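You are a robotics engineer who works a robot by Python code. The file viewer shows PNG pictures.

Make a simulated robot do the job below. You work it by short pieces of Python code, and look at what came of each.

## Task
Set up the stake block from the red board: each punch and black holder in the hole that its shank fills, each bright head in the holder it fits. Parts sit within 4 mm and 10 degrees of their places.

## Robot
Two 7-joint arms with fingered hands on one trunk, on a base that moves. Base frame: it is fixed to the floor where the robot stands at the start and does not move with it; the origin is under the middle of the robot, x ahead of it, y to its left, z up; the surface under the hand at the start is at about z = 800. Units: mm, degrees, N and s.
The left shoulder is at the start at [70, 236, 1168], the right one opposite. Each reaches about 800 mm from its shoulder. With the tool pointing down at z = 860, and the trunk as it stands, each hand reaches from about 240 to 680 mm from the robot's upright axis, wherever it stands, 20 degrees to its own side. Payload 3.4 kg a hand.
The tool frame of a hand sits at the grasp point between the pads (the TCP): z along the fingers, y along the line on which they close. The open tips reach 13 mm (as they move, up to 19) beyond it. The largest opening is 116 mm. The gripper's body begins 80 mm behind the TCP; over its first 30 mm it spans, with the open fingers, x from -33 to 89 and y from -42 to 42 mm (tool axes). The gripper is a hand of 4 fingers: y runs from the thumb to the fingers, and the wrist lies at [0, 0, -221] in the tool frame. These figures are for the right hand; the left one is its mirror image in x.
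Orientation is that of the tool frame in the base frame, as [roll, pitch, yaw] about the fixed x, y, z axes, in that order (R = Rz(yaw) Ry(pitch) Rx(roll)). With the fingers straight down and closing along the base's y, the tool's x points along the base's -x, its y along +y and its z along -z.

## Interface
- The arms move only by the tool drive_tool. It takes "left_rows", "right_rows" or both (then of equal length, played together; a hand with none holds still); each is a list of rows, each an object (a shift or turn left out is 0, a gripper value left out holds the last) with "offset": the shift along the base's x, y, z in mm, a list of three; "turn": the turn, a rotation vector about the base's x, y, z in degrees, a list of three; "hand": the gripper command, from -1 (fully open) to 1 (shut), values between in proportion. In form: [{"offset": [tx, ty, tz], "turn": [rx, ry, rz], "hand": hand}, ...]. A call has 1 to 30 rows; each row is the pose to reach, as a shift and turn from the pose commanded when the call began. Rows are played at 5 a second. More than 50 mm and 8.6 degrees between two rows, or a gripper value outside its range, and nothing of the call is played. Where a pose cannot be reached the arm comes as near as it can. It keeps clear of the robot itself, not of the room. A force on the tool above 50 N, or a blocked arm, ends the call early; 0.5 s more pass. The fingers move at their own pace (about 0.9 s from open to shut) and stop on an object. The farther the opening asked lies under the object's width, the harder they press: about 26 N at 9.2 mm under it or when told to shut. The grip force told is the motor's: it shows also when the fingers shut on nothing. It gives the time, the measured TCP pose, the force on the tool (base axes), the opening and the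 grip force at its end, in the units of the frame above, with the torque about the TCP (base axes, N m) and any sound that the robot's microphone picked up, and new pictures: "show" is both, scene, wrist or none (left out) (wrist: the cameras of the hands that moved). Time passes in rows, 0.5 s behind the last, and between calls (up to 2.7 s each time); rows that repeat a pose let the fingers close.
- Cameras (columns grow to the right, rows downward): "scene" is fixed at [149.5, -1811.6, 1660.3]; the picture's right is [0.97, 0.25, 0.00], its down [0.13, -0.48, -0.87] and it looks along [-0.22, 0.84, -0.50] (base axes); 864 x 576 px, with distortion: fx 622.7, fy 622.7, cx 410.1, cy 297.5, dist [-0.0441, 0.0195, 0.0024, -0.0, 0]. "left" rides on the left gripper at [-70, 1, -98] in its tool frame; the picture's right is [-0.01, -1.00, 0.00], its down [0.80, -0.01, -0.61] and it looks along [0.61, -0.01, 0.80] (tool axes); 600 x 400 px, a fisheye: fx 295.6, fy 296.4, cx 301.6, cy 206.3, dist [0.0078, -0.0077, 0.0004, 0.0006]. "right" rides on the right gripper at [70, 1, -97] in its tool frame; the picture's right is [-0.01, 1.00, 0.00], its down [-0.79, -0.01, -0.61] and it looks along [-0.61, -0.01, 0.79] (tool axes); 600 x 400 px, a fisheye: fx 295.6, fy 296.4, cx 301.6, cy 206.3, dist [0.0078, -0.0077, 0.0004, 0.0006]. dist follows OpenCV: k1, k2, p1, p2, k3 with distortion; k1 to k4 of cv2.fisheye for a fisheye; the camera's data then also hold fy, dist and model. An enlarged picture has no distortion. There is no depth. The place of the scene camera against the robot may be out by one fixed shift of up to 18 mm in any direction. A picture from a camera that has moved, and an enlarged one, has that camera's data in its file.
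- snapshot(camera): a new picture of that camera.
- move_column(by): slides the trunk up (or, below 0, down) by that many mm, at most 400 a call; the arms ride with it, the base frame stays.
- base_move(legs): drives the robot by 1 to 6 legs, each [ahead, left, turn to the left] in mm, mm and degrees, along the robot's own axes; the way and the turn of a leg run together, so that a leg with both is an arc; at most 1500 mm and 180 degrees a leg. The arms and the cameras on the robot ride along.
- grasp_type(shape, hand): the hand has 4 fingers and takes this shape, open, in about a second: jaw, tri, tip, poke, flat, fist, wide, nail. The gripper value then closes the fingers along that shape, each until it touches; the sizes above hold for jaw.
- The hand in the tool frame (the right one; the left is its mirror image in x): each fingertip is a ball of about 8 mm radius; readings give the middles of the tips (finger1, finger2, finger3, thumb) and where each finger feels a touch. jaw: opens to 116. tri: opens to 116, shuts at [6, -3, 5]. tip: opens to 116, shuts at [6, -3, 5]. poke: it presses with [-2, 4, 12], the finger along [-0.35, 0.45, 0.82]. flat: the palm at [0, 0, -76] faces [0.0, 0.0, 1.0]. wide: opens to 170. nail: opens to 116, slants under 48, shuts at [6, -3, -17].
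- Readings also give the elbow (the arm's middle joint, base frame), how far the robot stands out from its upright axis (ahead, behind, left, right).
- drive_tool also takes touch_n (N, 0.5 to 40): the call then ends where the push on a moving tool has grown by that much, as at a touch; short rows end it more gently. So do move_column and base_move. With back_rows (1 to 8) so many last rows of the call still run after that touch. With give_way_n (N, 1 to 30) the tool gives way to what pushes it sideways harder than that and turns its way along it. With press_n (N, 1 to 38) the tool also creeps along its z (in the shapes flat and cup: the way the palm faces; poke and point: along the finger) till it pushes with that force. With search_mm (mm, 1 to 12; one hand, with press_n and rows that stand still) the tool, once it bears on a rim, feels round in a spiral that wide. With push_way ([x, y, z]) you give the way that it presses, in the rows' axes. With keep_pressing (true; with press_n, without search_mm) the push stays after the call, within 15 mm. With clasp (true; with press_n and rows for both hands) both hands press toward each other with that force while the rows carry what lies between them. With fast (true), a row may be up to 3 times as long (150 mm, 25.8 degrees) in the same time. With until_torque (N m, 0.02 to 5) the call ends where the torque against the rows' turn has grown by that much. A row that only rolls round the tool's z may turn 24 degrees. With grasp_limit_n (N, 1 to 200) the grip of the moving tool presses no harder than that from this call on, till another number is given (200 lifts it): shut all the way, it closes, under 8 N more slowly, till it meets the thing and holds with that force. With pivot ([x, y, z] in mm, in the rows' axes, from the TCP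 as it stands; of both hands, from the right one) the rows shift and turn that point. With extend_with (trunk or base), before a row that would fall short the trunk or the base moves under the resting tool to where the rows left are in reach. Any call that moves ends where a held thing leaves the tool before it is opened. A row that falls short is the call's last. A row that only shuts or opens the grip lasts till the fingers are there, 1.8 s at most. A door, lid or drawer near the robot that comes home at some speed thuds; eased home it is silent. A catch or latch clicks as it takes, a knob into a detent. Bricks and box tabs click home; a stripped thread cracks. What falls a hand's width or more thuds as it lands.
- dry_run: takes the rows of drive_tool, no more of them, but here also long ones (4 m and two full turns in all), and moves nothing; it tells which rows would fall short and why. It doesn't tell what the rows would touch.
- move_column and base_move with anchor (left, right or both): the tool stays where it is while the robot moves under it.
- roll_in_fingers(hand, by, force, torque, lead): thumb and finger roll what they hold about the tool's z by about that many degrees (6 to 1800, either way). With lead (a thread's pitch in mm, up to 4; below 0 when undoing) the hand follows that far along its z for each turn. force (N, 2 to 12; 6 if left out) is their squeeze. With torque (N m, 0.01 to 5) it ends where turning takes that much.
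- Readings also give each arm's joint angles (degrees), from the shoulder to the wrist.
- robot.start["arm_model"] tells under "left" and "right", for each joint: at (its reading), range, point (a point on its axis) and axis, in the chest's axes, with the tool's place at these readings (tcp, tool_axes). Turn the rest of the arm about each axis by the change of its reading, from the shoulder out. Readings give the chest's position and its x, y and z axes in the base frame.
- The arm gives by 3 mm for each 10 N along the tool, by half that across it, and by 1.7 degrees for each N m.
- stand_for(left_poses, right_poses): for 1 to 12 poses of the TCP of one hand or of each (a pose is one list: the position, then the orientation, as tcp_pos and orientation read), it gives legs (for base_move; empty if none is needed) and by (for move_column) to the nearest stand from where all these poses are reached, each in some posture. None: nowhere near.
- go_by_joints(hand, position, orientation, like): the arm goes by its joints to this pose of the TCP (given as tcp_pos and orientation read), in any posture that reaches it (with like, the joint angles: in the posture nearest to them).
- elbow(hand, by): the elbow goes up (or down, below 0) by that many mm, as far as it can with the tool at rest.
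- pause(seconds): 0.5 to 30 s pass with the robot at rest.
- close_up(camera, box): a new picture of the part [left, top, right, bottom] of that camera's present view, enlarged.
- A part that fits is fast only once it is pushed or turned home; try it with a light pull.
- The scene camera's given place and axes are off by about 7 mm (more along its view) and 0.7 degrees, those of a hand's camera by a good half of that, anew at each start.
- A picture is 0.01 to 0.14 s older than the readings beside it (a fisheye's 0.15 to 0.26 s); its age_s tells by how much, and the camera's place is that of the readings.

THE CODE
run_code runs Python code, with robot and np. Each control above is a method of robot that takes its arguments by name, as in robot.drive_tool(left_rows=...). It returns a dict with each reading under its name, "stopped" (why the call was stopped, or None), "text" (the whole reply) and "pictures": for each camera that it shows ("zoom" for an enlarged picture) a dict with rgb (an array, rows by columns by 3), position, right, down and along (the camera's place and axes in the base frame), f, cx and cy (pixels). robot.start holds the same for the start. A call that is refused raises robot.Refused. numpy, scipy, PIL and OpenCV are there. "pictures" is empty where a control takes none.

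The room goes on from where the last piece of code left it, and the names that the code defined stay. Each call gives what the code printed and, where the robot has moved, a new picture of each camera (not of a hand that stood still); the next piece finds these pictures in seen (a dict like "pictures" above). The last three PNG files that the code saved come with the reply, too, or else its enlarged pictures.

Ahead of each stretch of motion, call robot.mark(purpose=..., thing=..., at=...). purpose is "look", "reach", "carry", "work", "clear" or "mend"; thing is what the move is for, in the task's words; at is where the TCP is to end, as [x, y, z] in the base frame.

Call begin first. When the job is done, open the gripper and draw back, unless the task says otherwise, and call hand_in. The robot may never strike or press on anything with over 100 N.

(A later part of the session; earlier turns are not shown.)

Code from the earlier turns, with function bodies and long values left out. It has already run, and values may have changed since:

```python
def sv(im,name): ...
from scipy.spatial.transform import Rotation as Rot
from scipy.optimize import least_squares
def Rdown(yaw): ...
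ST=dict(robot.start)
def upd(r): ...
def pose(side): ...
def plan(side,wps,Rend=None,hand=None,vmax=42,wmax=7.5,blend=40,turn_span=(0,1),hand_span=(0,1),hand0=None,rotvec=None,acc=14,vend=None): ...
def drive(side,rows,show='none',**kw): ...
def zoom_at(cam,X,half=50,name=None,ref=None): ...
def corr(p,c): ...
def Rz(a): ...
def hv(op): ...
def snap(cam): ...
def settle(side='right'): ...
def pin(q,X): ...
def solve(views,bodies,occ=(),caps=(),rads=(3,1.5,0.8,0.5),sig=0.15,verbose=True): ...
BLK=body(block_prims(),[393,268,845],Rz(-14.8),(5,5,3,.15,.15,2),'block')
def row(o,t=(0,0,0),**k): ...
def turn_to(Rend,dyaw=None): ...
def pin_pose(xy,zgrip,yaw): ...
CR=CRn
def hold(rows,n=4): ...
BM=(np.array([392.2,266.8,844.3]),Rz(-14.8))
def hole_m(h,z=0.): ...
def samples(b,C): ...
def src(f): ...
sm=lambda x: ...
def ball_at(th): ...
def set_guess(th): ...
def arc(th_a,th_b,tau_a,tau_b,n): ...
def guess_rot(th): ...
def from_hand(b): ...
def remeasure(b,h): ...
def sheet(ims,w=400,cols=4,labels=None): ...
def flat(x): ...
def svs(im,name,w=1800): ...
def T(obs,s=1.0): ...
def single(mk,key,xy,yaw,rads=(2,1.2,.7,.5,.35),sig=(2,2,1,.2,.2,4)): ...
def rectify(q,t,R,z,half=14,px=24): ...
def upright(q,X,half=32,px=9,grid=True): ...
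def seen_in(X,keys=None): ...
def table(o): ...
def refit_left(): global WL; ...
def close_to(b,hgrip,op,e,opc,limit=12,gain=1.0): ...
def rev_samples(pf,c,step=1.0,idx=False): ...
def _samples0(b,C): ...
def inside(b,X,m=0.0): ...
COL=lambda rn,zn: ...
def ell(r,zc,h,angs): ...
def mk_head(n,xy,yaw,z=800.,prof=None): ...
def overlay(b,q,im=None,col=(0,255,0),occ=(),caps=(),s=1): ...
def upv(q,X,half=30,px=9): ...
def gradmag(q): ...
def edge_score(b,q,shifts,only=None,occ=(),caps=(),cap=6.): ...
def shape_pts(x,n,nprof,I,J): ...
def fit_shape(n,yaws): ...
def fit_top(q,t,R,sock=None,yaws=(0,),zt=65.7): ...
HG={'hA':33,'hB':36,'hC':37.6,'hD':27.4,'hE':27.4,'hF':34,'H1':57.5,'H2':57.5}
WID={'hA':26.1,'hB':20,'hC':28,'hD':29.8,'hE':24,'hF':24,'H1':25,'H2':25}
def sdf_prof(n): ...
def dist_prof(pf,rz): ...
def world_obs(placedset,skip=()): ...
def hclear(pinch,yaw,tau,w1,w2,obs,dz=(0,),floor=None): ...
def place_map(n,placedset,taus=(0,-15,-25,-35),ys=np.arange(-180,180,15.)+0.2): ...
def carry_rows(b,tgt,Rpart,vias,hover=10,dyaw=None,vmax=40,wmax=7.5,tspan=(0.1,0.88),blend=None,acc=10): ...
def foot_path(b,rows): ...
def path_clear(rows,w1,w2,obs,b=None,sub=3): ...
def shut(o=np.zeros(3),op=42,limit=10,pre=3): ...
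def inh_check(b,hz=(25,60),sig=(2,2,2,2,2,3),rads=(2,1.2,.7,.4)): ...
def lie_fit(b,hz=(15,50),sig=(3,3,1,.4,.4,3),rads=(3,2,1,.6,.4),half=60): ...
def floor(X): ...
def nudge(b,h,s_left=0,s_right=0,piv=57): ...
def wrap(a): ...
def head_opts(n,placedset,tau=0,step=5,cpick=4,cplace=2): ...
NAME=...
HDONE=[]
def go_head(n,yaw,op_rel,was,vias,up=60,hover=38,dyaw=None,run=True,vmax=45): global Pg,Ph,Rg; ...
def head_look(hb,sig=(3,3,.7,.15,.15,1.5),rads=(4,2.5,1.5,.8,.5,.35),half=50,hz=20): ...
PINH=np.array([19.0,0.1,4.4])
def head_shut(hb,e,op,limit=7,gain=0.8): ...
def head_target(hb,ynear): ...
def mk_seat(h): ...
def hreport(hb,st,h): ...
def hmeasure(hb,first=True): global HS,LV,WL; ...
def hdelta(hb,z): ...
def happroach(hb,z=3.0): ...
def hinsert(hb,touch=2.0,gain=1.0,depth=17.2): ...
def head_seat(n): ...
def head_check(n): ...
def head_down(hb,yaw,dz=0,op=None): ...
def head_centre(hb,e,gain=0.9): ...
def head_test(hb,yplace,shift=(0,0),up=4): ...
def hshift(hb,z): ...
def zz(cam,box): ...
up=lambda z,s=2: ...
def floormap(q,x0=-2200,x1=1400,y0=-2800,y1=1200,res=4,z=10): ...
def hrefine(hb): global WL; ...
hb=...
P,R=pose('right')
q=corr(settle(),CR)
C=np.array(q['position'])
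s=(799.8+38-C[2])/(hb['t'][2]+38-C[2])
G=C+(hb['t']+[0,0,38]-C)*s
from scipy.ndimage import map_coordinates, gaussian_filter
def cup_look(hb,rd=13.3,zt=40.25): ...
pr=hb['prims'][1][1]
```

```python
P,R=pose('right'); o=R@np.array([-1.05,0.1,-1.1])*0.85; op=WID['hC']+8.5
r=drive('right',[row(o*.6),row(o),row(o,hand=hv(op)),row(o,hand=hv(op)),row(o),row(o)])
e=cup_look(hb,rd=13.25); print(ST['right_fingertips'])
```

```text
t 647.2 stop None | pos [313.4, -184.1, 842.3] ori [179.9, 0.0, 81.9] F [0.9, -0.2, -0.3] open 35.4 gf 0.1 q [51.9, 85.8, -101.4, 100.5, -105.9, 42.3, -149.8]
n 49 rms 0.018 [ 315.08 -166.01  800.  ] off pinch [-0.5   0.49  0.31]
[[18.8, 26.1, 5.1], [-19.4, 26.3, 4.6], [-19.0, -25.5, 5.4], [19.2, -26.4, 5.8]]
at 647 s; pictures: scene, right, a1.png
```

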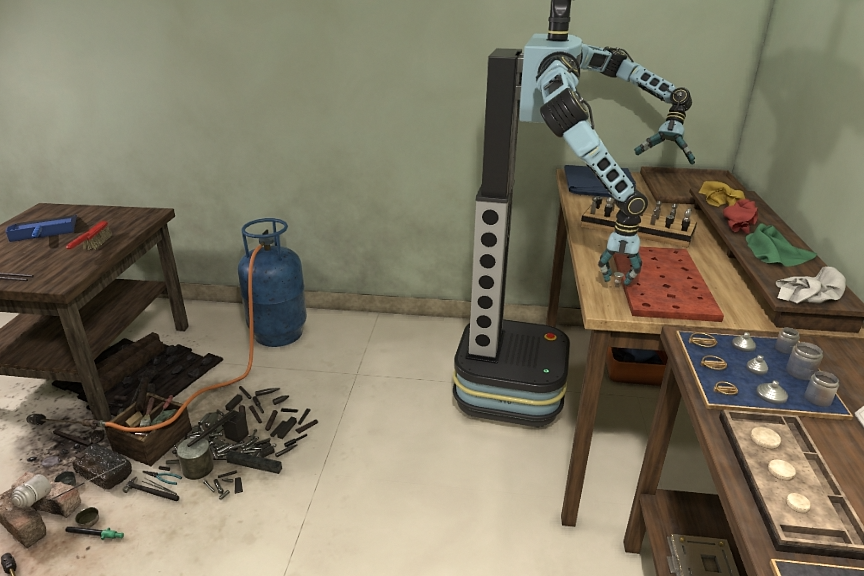

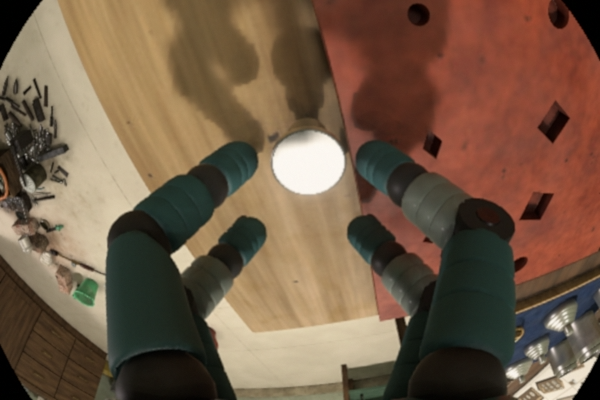

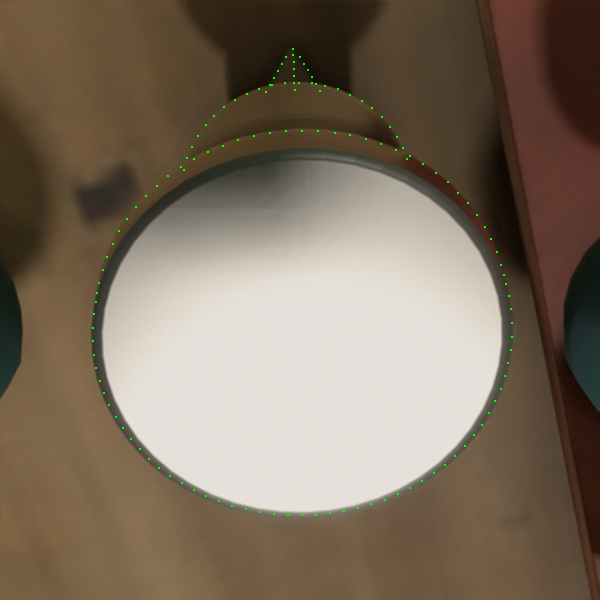

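```python
P,R=pose('right'); o=R@np.array([-0.55,0.2,0.6])*0.9
r=drive('right',[row(o)]*3)
e=cup_look(hb,rd=13.25)
```

```text
t 647.9 stop None | pos [311.3, -183.9, 842.3] ori [180.0, 0.0, 81.9] F [0.2, 1.5, 0.1] open 35.4 gf 0.2 q [51.8, 85.7, -101.4, 100.3, -105.8, 42.2, -150.0]
n 56 rms 0.017 [ 315.74 -167.41  799.77] off pinch [ 0.15  0.5  -0.49]
at 648 s; pictures: scene, a1.png
```

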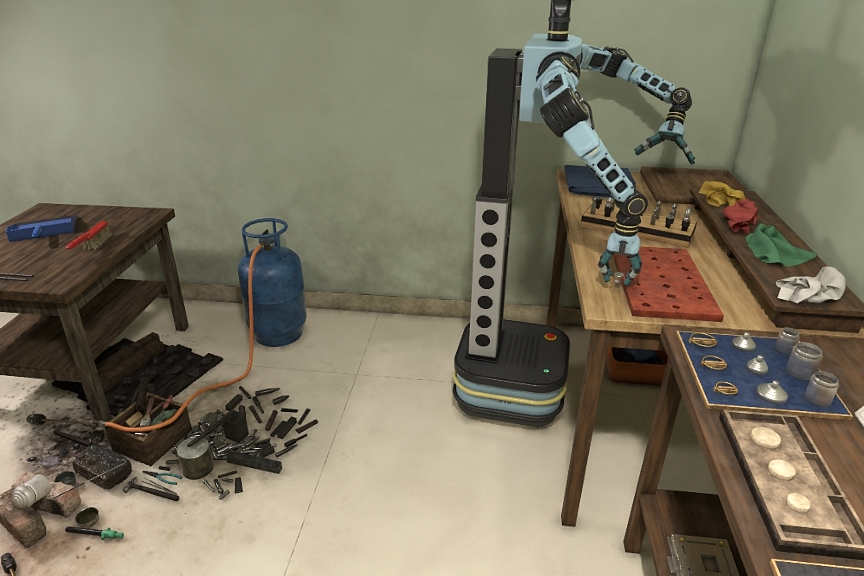

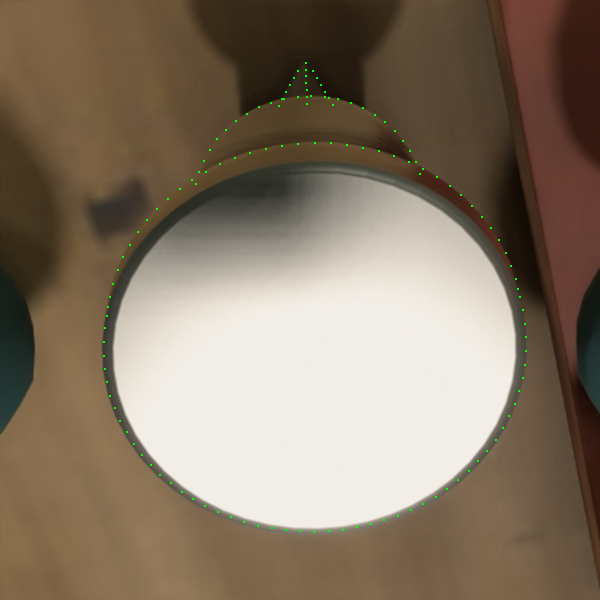

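```python
def shut_only(limit=7):
    r=drive('right',[row([0,0,0],hand=1)]*4,grasp_limit_n=limit)
    for k in range(4):
        if r['right_gripper_force']>0.8*limit and r.get('right_touch'): break
        r=drive('right',[row([0,0,0],hand=1)]*3,grasp_limit_n=limit)
    print('tips',r['right_fingertips'],'touch',r.get('right_touch')); return r
def cup_fit(hb):
    e=cup_look(hb,rd=13.25); t1=hb['t']+hb['R'][:,2]*40.25
    e=head_look(hb,sig=(.15,.15,.15,1.5,1.5,1),rads=(1,.6,.35,.25),half=62,hz=26); P,R=pose('right'); hb['inh']=(R.T@(hb['t']-P),R.T@hb['R']); return e
r=shut_only(7); e=cup_fit(hb)
```

```text
t 649.8 stop None | pos [311.4, -184.0, 842.2] ori [180.0, 0.1, 81.9] F [-0.4, -0.5, 0.4] open 16.1 gf 7.5 q [51.8, 85.7, -101.5, 100.2, -105.8, 42.2, -149.9]
tips [[18.7, 19.5, 4.1], [-18.8, 6.3, 3.9], [-18.9, -7.2, 4.0], [18.6, -19.5, 4.2]] touch [[18.4, 13.6, 4.0], None, None, [18.4, -12.6, 4.0]]
n 57 rms 0.036 [ 316.15 -167.41  799.64] off pinch [ 0.33  0.77 -0.54]
v0/part n73 med0.02 in100%
hC [ 315.7  -167.5   799.44] shift [-0.45 -0.08 -0.2 ] yaw 21.9 tilt [0.7 0.1] off pinch (tool) [ 0.33  0.77 -0.33] [0.03 0.05 0.11 0.12 0.14 0.77]
at 650 s; pictures: scene, right, a1.png
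```

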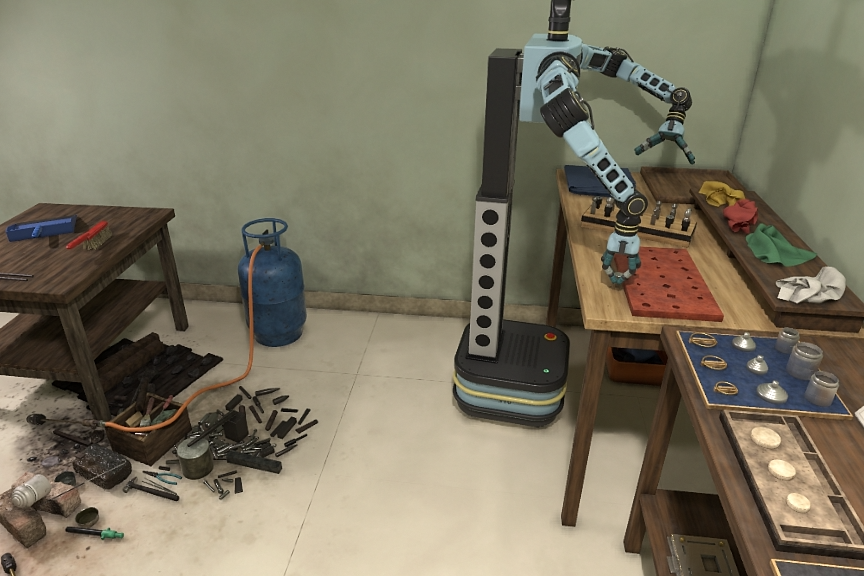

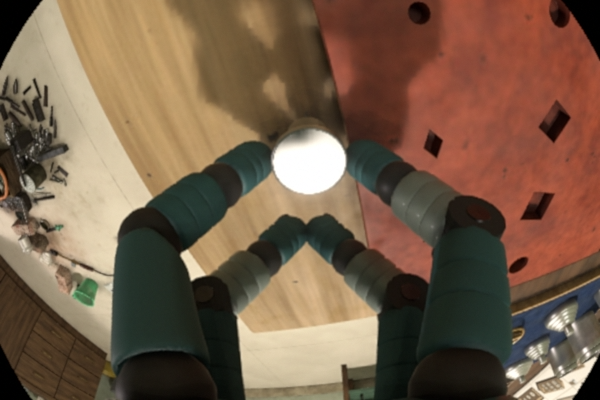

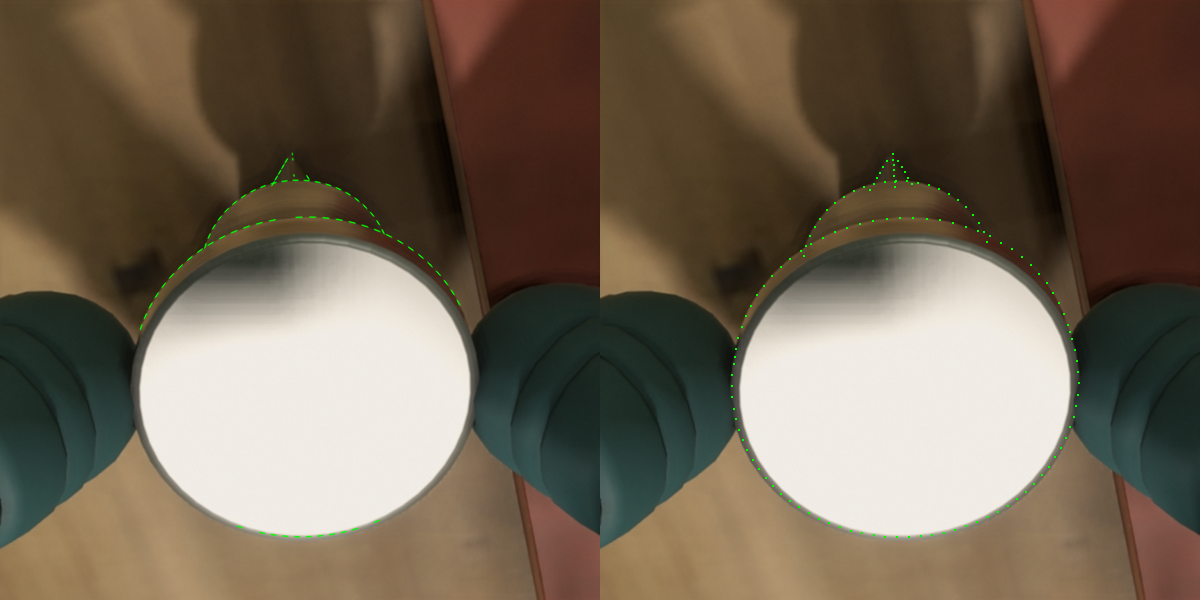

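```python
robot.mark(purpose='carry',thing=NAME['hC'],at=[float(x) for x in pin_pose(hole_m('A5'),866.7+HG['hC'],45)[0]])
rows=[row([0,0,1]),row([0,0.3,2.8]),row([-.5,3,4]),row([-1.3,9,4.5]),row([-2.5,18,4.5]),row([-4,29,4.5]),row([-5,39,4.5]),row([-6,46,4.5]),row([-6.5,49,4.5])]
r=drive('right',hold(rows,3)); print(r['right_fingertips'],r.get('right_touch'))
if not r['stopped']:
    from_hand(hb); e=cup_fit(hb)
```

```text
t 652.4 stop None | pos [307.8, -134.0, 847.3] ori [180.0, 0.1, 81.9] F [0.0, -1.5, -0.6] open 14.6 gf 7.0 q [51.0, 84.6, -100.8, 108.7, -115.2, 45.4, -136.9]
[[19.0, 19.7, 4.9], [-19.4, 5.1, 3.5], [-18.6, -5.9, 3.7], [18.9, -19.1, 5.3]] [[18.4, 14.1, 5.5], None, None, [18.4, -12.7, 5.0]]
n 63 rms 0.037 [ 309.59 -116.25  804.56] off pinch [ 0.1   0.67 -0.48]
v0/part n82 med0.02 in100%
hC [ 309.8  -116.34  804.35] shift [ 0.21 -0.09 -0.21] yaw 22.2 tilt [0.2 0.4] off pinch (tool) [ 0.2   0.61 -0.28] [0.03 0.05 0.1  0.11 0.13 0.74]
at 652 s; pictures: scene, right, a1.png
```

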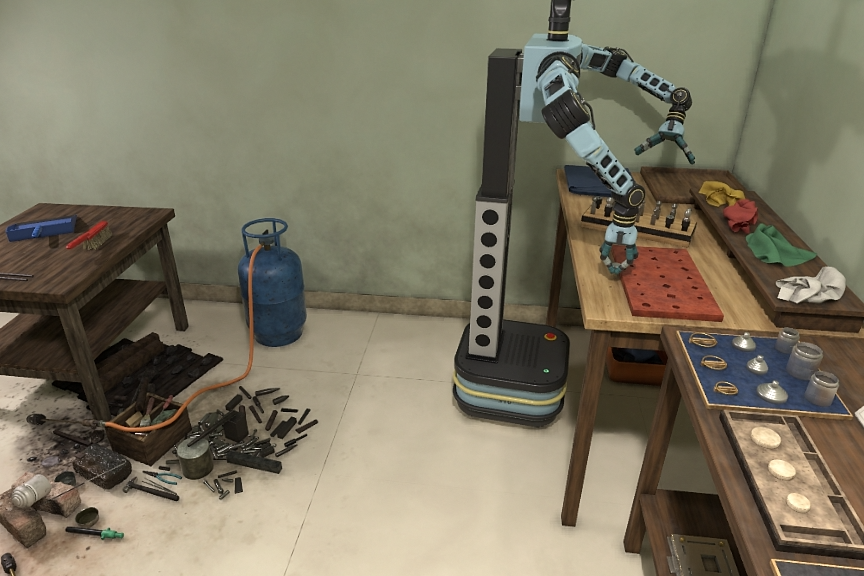

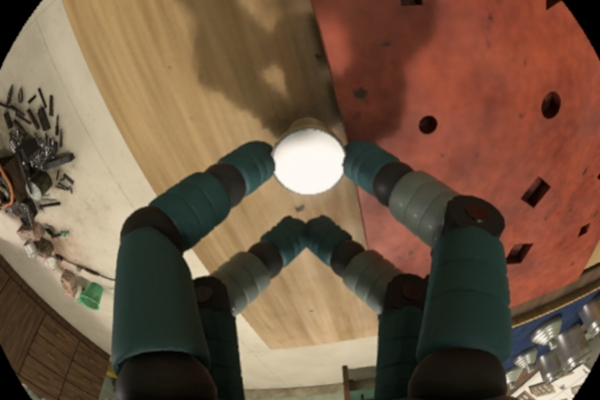

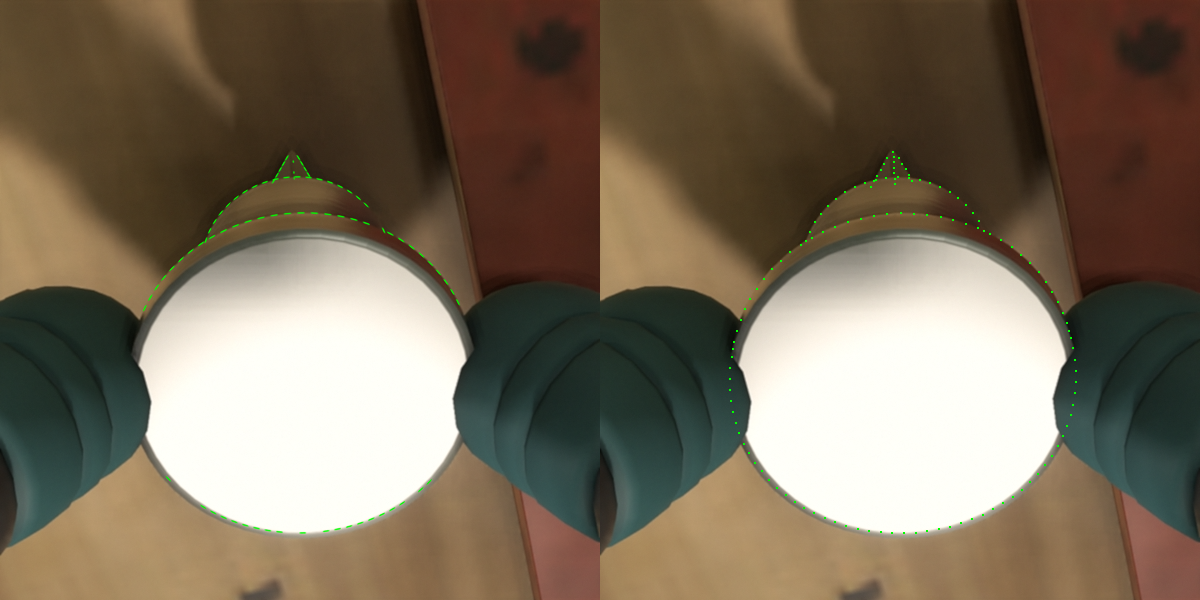

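```python
BLK['t'],BLK['R']=BM[0].copy(),BM[1].copy()
t_,Rpart,yh=head_target(hb,45); print(yh)
F0=hb['t']
rows=carry_rows(hb,t_,Rpart,[[F0[0]-2,F0[1]+14,838],[435,95,840],[472,180,908],np.r_[t_[:2],906]],hover=9,vmax=24,wmax=6.5,acc=4,tspan=(.1,.8),blend=[16,45,22,8])
pc=path_clear(rows,20,6.5,world_obs(['H1','H2']+HDONE,skip=['hC']),hb)
d_=robot.dry_run(right_rows=rows[:30])['text']; print(len(rows),pc,d_[:300])
P,R=pose('right'); it=hb['inh'][0]
FT=np.array([P+np.array(r_['offset'])+Rot.from_rotvec(r_['turn'],degrees=True).as_matrix()@R@it for r_ in rows]); print(FT.round(0).T)
print(((FT-BM[0])@BM[1])[-11:,1:].round(0).T)
```

```text
45.08540965901801
23 [[99 99 99 99 99 99 99 99 99 99 99 99 99 87 74 60 51 47 43 35 29 25 23]
 [99 99 99 99 99 99 99 99 99 99 99 99 99 96 76 60 44 30 25 24 19 12  9]] every row is in reach
right fingertips at the last pose, as now bent (base frame): [[495.0, 197.0, 929.0], [457.0, 181.0, 930.0], [449.0, 188.0, 929.0], [467.0, 225.0, 929.0]]
[[ 310.  309.  309.  311.  321.  333.  346.  359.  372.  385.  398.  411.  423.  435.  444.  453.  460.  468.  474.  478.  481.  481.  481.]
 [-115. -112. -108.  -99.  -83.  -63.  -43.  -23.   -3.   17.   38.   58.   78.   98.  117.  135.  153.  170.  187.  202.  211.  211.  211.]
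 [ 807.  814.  824.  836.  838.  838.  839.  839.  839.  839.  839.  840.  842.  848.  859.  872.  886.  900.  907.  907.  902.  895.  892.]]
[[-175. -152. -131. -112.  -93.  -74.  -56.  -41.  -32.  -31.  -31.]
 [  -2.    4.   14.   28.   42.   55.   62.   62.   58.   51.   47.]]
at 652 s; pictures: scene
```

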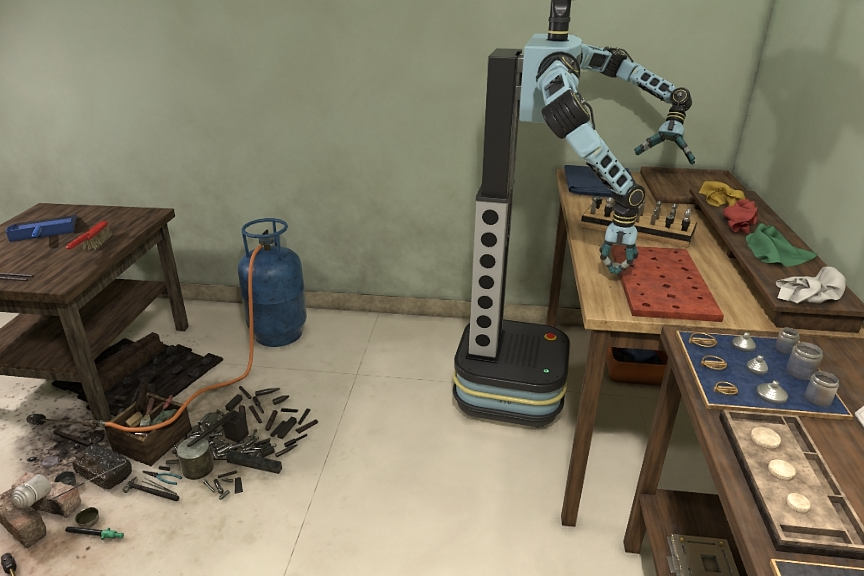

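```python
r=drive('right',hold(rows,6))
if not r['stopped']:
    print(r['right_fingertips'],r.get('right_touch')); hmeasure(hb); hrefine(hb)
```

```text
t 658.9 stop None | pos [466.4, 197.6, 934.8] ori [179.6, -0.2, 45.2] F [0.3, -0.1, -0.9] open 14.9 gf 6.9 q [67.1, 27.2, -91.7, 90.6, -111.4, 78.3, -69.2]
[[19.0, 21.1, 4.3], [-19.4, 5.1, 3.5], [-18.6, -5.9, 3.7], [18.9, -18.4, 4.1]] [[18.9, 15.4, 5.4], None, None, [17.9, -11.7, 4.7]]
v0/seat n53 med0.04 in100% | v0/part n91 med0.03 in100% | v1/seat n63 med0.04 in100% | v1/part n103 med0.04 in100%
foot-socket (block axes) [-0.52 -1.64 10.85] dyaw 4.4 head tilt [ 1.9 -0.7] | holder top [-0.07  0.24 38.82] yaw -2.1 | sd [0.04 0.05 0.11 0.1  0.1  0.66] [0.14 0.14 0.12 0.16 0.16 0.68]
in hand grip pt [19.61  1.65  3.03] block [392.8 268.4 844.2]
v0/seat n50 med0.05 in100% | v0/part n97 med0.03 in99% | v1/seat n62 med0.07 in100% | v1/part n113 med0.03 in100%
foot-socket (block axes) [-0.48 -1.5  11.06] dyaw 4.2 head tilt [ 2.  -0.7] | holder top [-0.12  0.21 38.82] yaw -2.6 | sd [0.04 0.05 0.11 0.1  0.1  0.67] [0.15 0.14 0.12 0.16 0.16 0.81]
at 659 s; pictures: scene, right, a1.png
```

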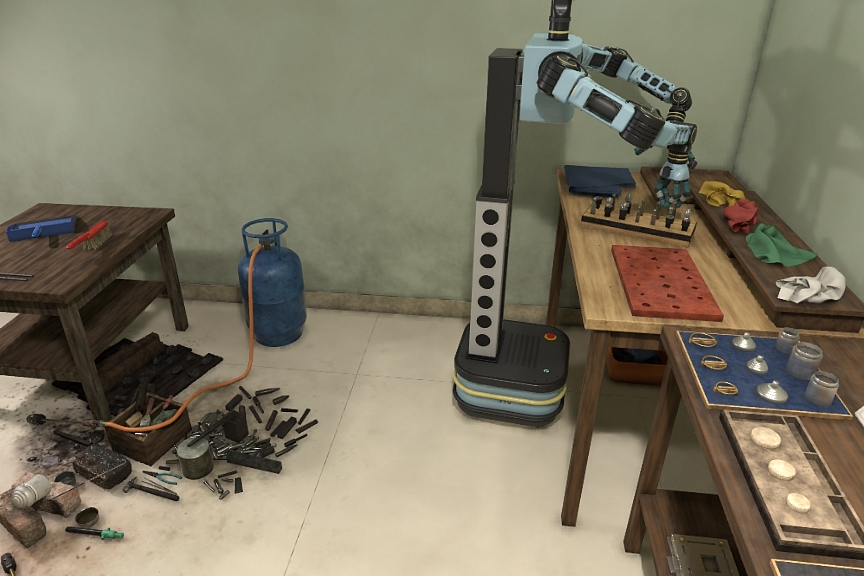

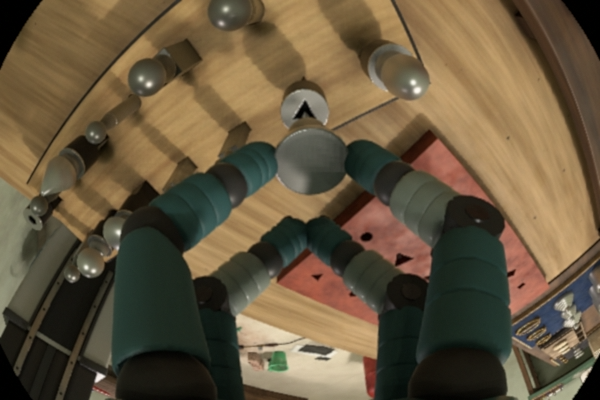

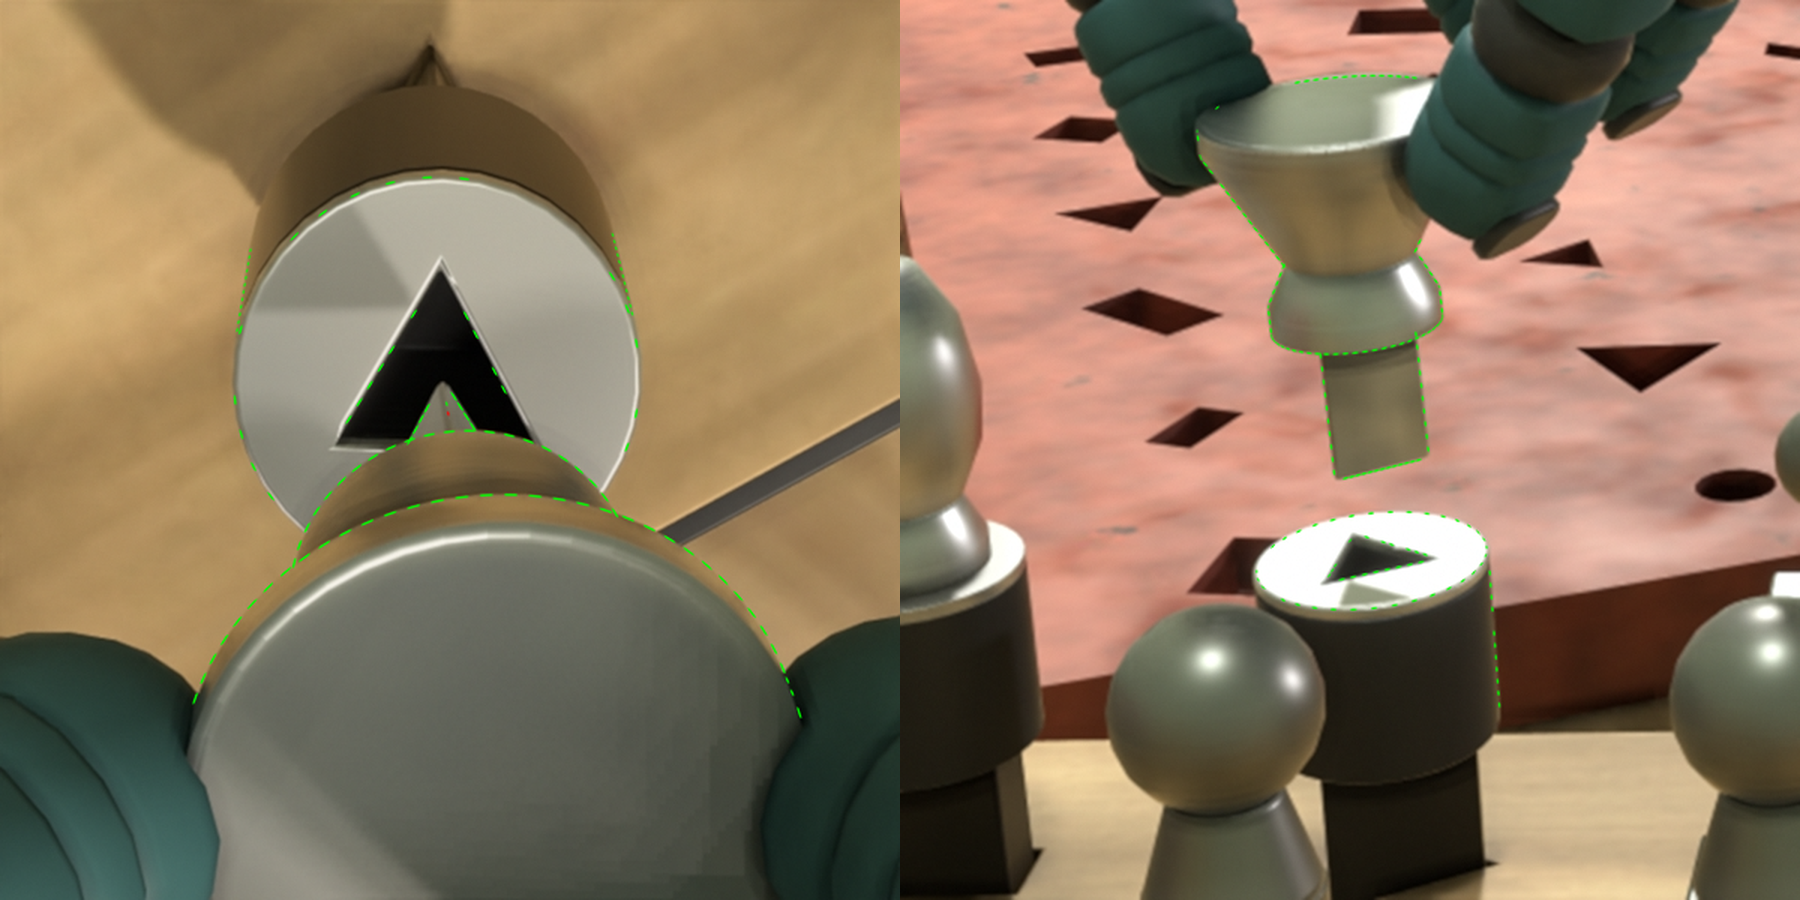

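```python
happroach(hb,3.2); hmeasure(hb,True); hrefine(hb)
```

```text
move [-1.33  3.25 -8.06] [-1.18 -1.75 -4.23]
t 660.4 stop None | pos [465.7, 200.1, 925.7] ori [177.7, -0.6, 40.7] F [-0.7, 0.6, -0.7] open 15.0 gf 6.8 q [66.2, 26.1, -92.6, 90.5, -114.4, 78.0, -63.0]
v0/seat n43 med0.06 in100% | v0/part n76 med0.09 in99% | v1/seat n48 med0.06 in100% | v1/part n94 med0.04 in100%
foot-socket (block axes) [-0.31 -0.06  2.05] dyaw -1.7 head tilt [ 0.2 -1.1] | holder top [-0.15 -0.05 38.32] yaw -2.3 | sd [0.05 0.07 0.13 0.13 0.11 0.76] [0.14 0.17 0.14 0.18 0.16 0.95]
in hand grip pt [19.1   1.69  3.77] block [392.9 267.1 843.9]
v0/seat n40 med0.05 in100% | v0/part n97 med0.02 in100% | v1/seat n44 med0.05 in98% | v1/part n109 med0.02 in100%
foot-socket (block axes) [-0.19 -0.07  2.49] dyaw -0.1 head tilt [-0.1 -0.1] | holder top [-0.1   0.07 38.96] yaw -3.0 | sd [0.04 0.05 0.11 0.1  0.09 0.66] [0.15 0.19 0.12 0.21 0.16 1.05]
at 660 s; pictures: scene, right, a1.png
```

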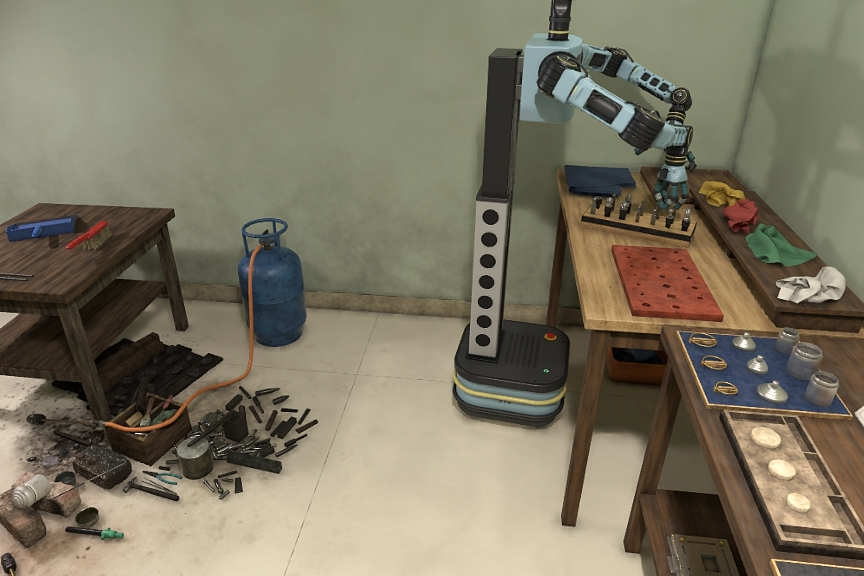

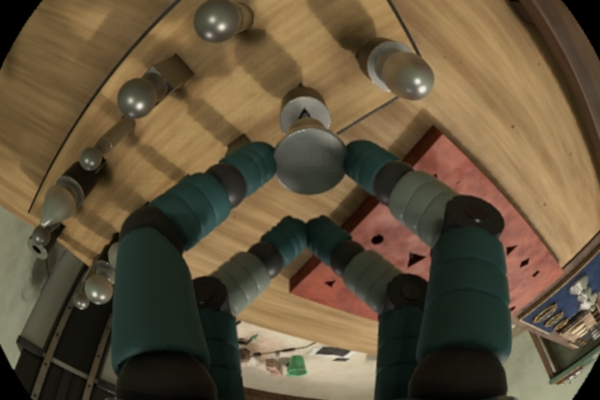

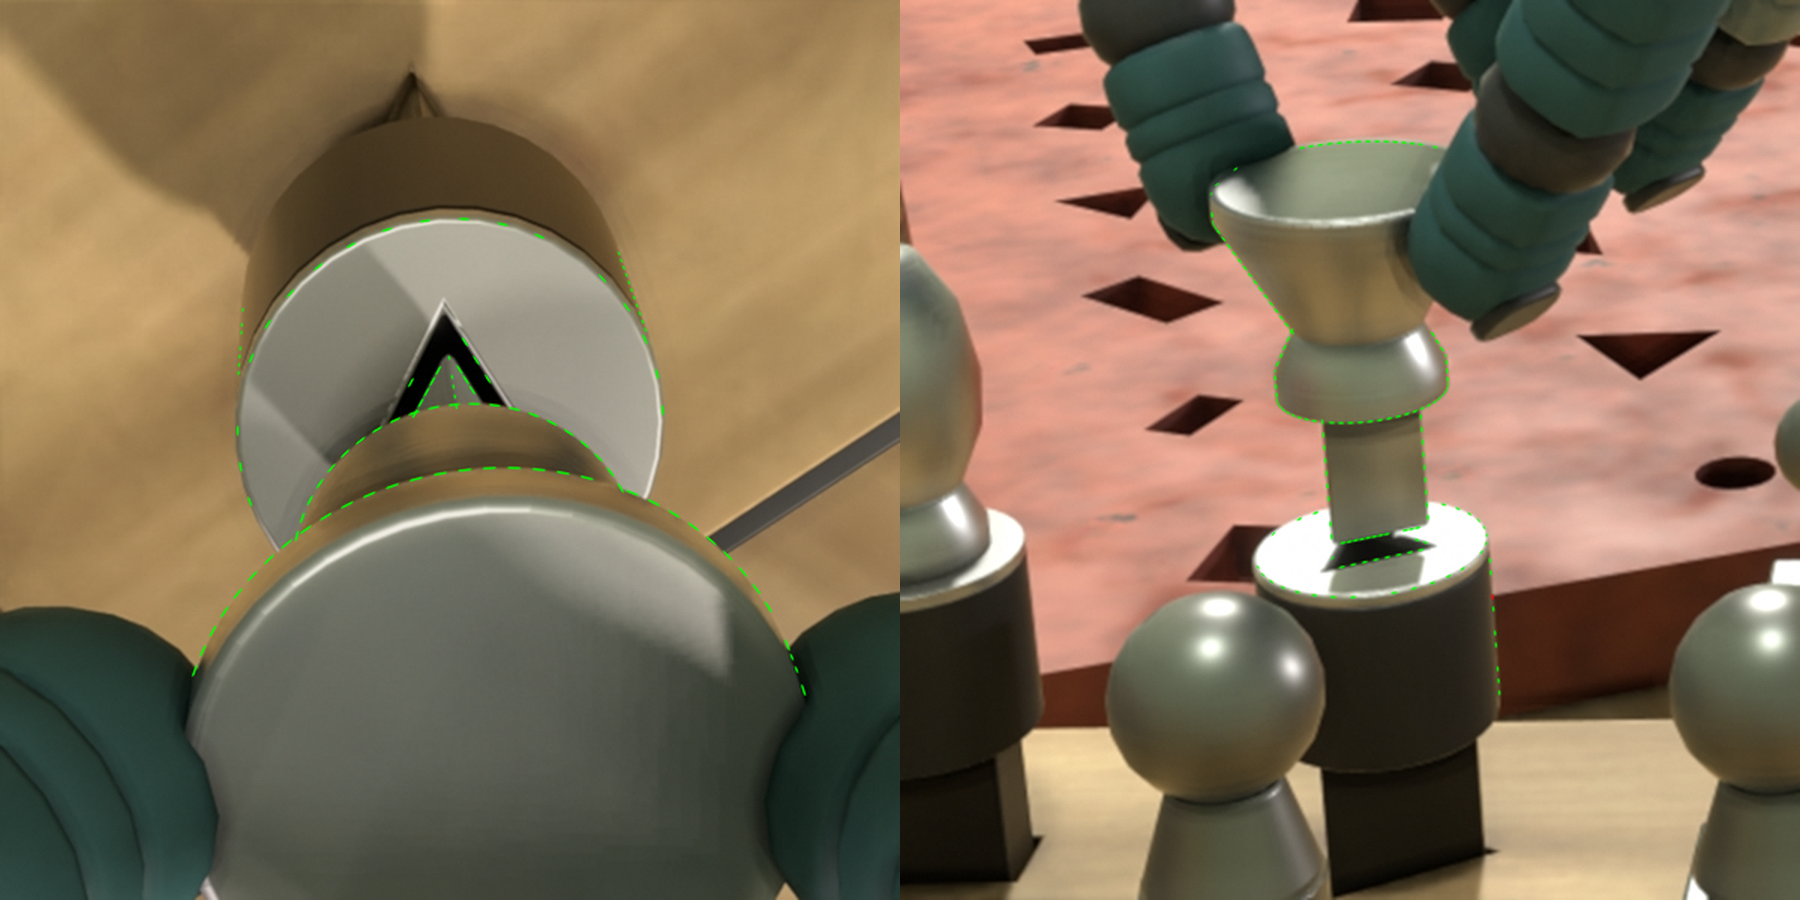

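```python
d=hinsert(hb,gain=0.8)
```

```text
t 664.6 stop stopped in row 17 (right hand): the force on the tool changed by as much as was asked; the commanded pose now lies on the row's line, as far along as the tool got | pos [465.4, 200.9, 907.1] ori [177.7, -0.7, 40.8] F [0.0, 0.7, -0.5] open 15.1 gf 6.9 q [64.7, 25.1, -93.5, 88.1, -115.7, 75.9, -63.6]
foot vs socket [ -0.6   0.7 -15.3] [[18.9, 14.6, 5.5], None, None, [18.0, -13.2, 3.7]]
at 665 s; pictures: scene, right, a1.png
```

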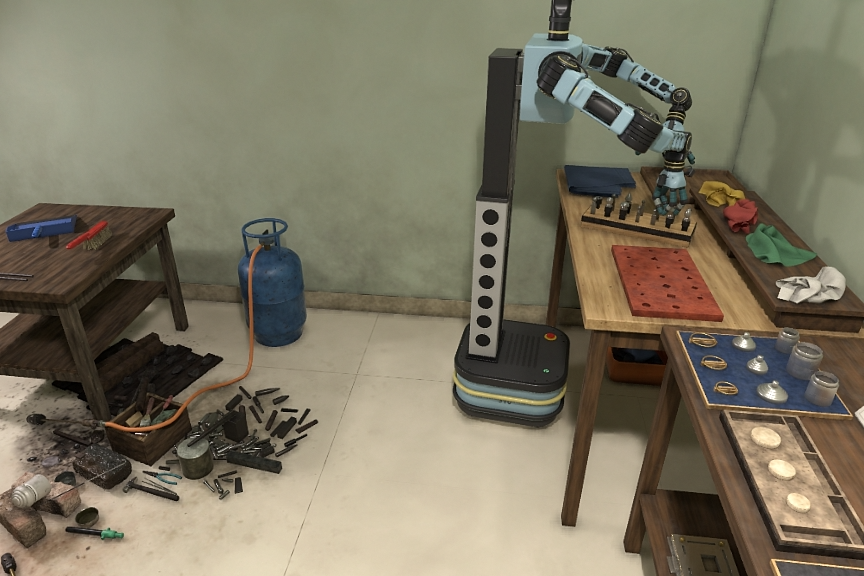

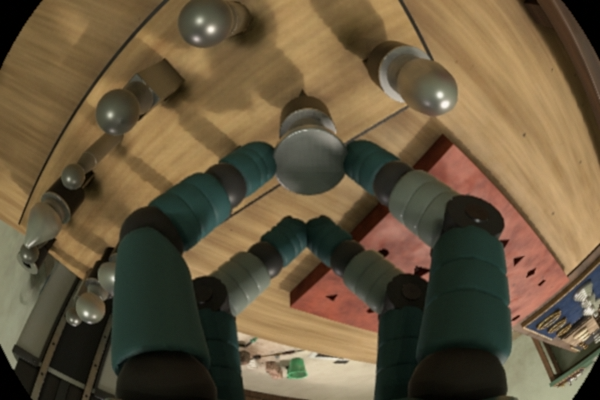

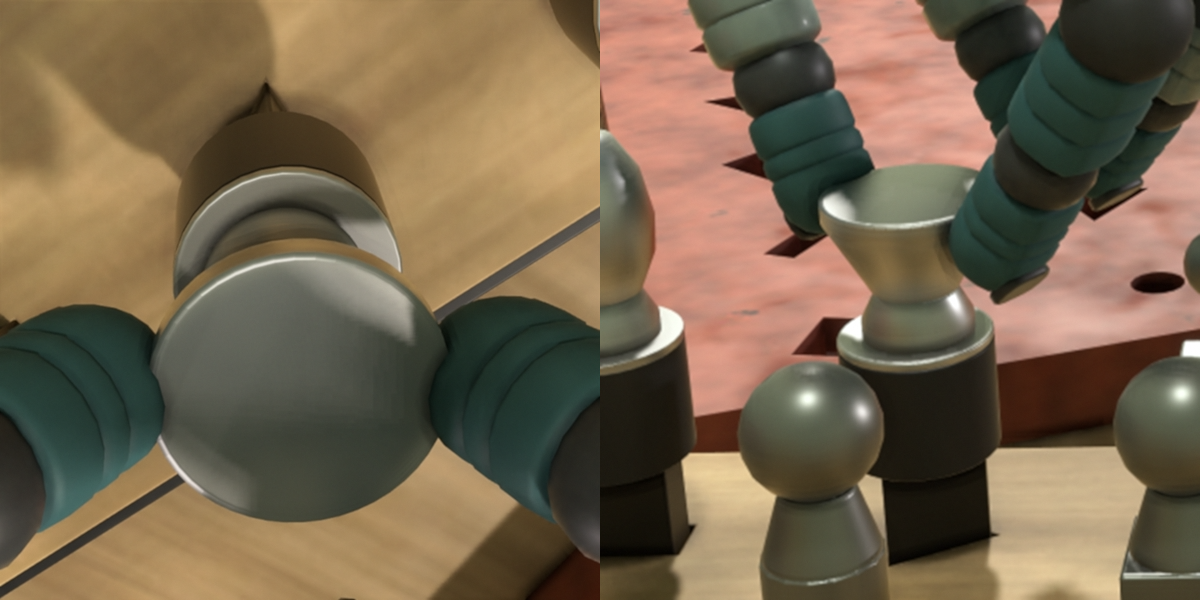

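```python
head_seat('hC'); settle(); P,R=pose('right'); op_rel=WID['hC']+9
Pl=np.array([130,-320,1010.]); Rl=Rdown(62)
rows=plan('right',[P+[0,0,55],[330,-60,1000],Pl],rotvec=turn_to(Rl,None),hand=-1,hand0=hv(op_rel),hand_span=(.25,.7),blend=[28,90],turn_span=(.1,.9),vmax=45,wmax=8,acc=12)
pc=path_clear(rows,op_rel/2+8,op_rel/2+8,world_obs(['H1','H2']+HDONE))[0]; d_=robot.dry_run(right_rows=rows[:30])['text']; print(len(rows),pc,d_[:200])
if 'every row is in reach' in d_ and pc.min()>=0:
    robot.mark(purpose='clear',thing=NAME['hC'],at=[float(x) for x in P+[0,0,55]])
    upd(robot.drive_tool(right_rows=[row([0,0,0],hand=hv(op_rel))]))
    robot.mark(purpose='mend',thing='fallen bright head (find it on the floor)',at=[float(x) for x in Pl])
    r=drive('right',hold(rows,2)); sv(head_check('hC'),'a2.png')
    qr=corr(snap('right'),CR); sv(floormap(qr),'a3.png')
```

```text
18 [ 2  9 29 50 77 99 99 99 99 99 99 99 99 99 99 99 99 99] right hand would fall short: row 16, 17, 18 (row 16: joint 7 at its end (1 is at the shoulder); short by 3.0 mm and 0.0 degrees; another posture of the arm reaches the last pose; with extend_with the
at 665 s; pictures: scene
```

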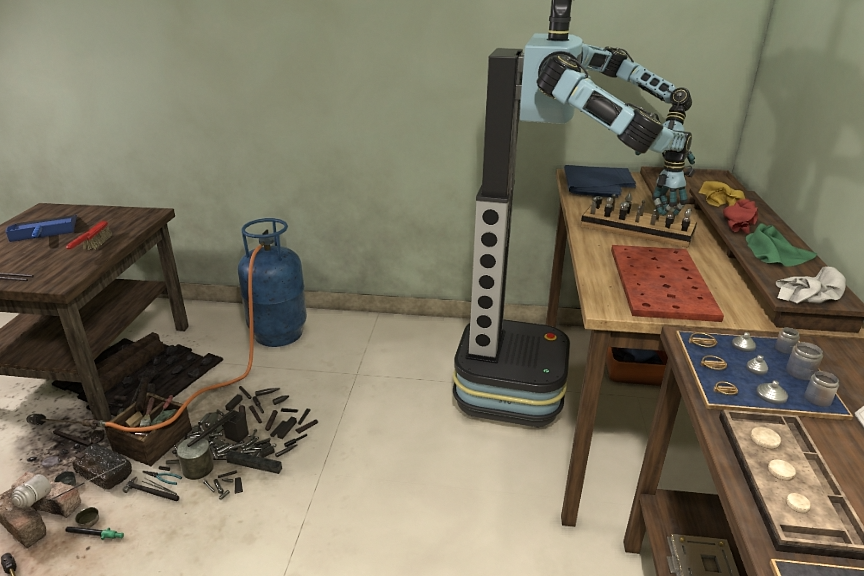

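```python
settle(); P,R=pose('right')
Pl=np.array([135,-305,1010.]); Rl=Rdown(50)
rows=plan('right',[P+[0,0,55],[330,-60,1000],Pl],rotvec=turn_to(Rl,None),hand=-1,hand0=hv(op_rel),hand_span=(.25,.7),blend=[28,90],turn_span=(.1,.9),vmax=45,wmax=8,acc=12)
pc=path_clear(rows,op_rel/2+8,op_rel/2+8,world_obs(['H1','H2']+HDONE))[0]; d_=robot.dry_run(right_rows=rows[:30])['text']; print(len(rows),pc,d_[:200])
if 'every row is in reach' in d_ and pc.min()>=0:
    robot.mark(purpose='clear',thing=NAME['hC'],at=[float(x) for x in P+[0,0,55]])
    upd(robot.drive_tool(right_rows=[row([0,0,0],hand=hv(op_rel))]))
    robot.mark(purpose='mend',thing='fallen bright head (find it on the floor)',at=[float(x) for x in Pl])
    r=drive('right',hold(rows,2)); sv(head_check('hC'),'a2.png')
    qr=corr(snap('right'),CR); sv(floormap(qr),'a3.png')
```

```text
18 [ 2  9 28 49 74 99 99 99 99 99 99 99 99 99 99 99 99 99] every row is in reach
right fingertips at the last pose, as now bent (base frame): [[163.0, -303.0, 1004.0], [127.0, -322.0, 1005.0], [119.0, -315.0, 1005.0], [134.0, -278.0, 1005.0]]
t 670.6 stop None | pos [135.4, -304.5, 1008.7] ori [-179.9, -0.1, 49.4] F [-0.5, -1.0, -0.4] open 116.2 gf 0.1 q [66.7, 136.5, -102.6, 114.8, -85.5, 57.0, -164.6]
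v0/seat n30 med0.05 in100% | v0/set n85 med0.06 in99%
hC collar over holder top [-0.61 -0.15 -0.19] tilt [0.2 0. ]
at 671 s; pictures: scene, right, a2.png, a3.png
```

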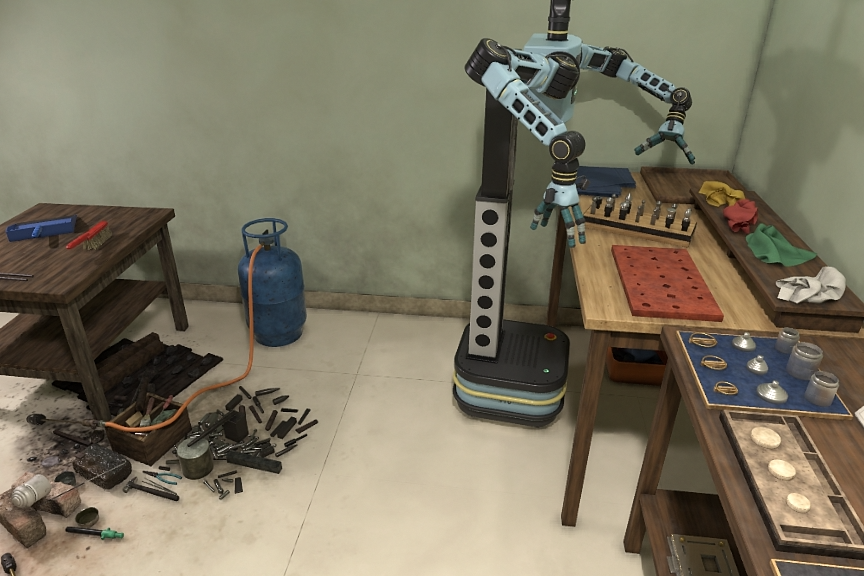

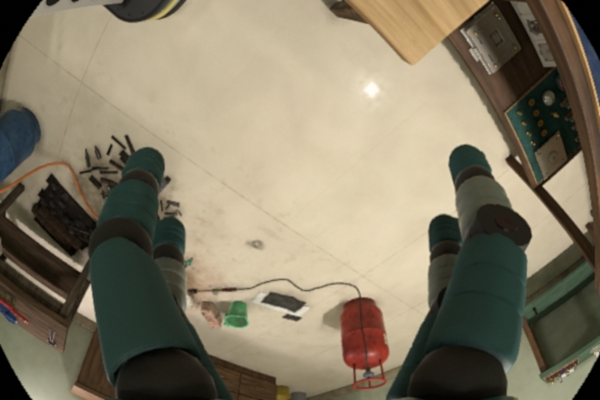

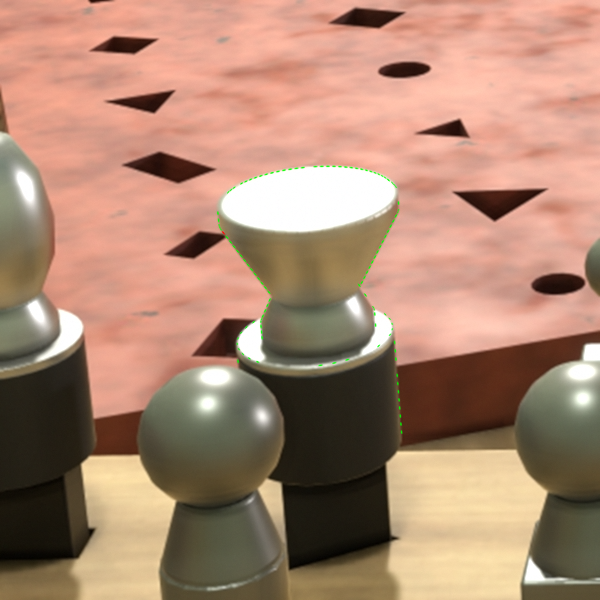

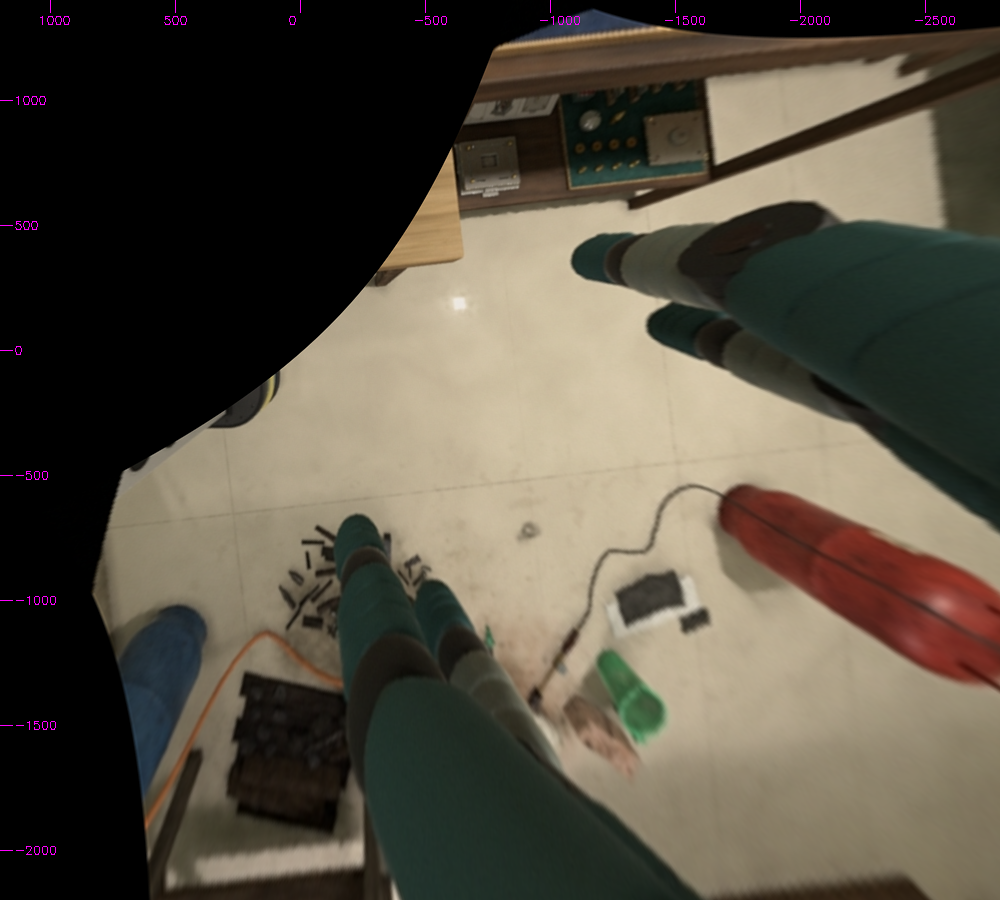

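```python
z1=zz('right',[352,70,392,110]); z2=zz('right',[236,224,276,264])
sv(np.hstack([up(z1,1),up(z2,1)]),'a1.png'); print(z1['f'])
FZ1=z1
```

```text
2238.2
at 671 s; pictures: a1.png
```

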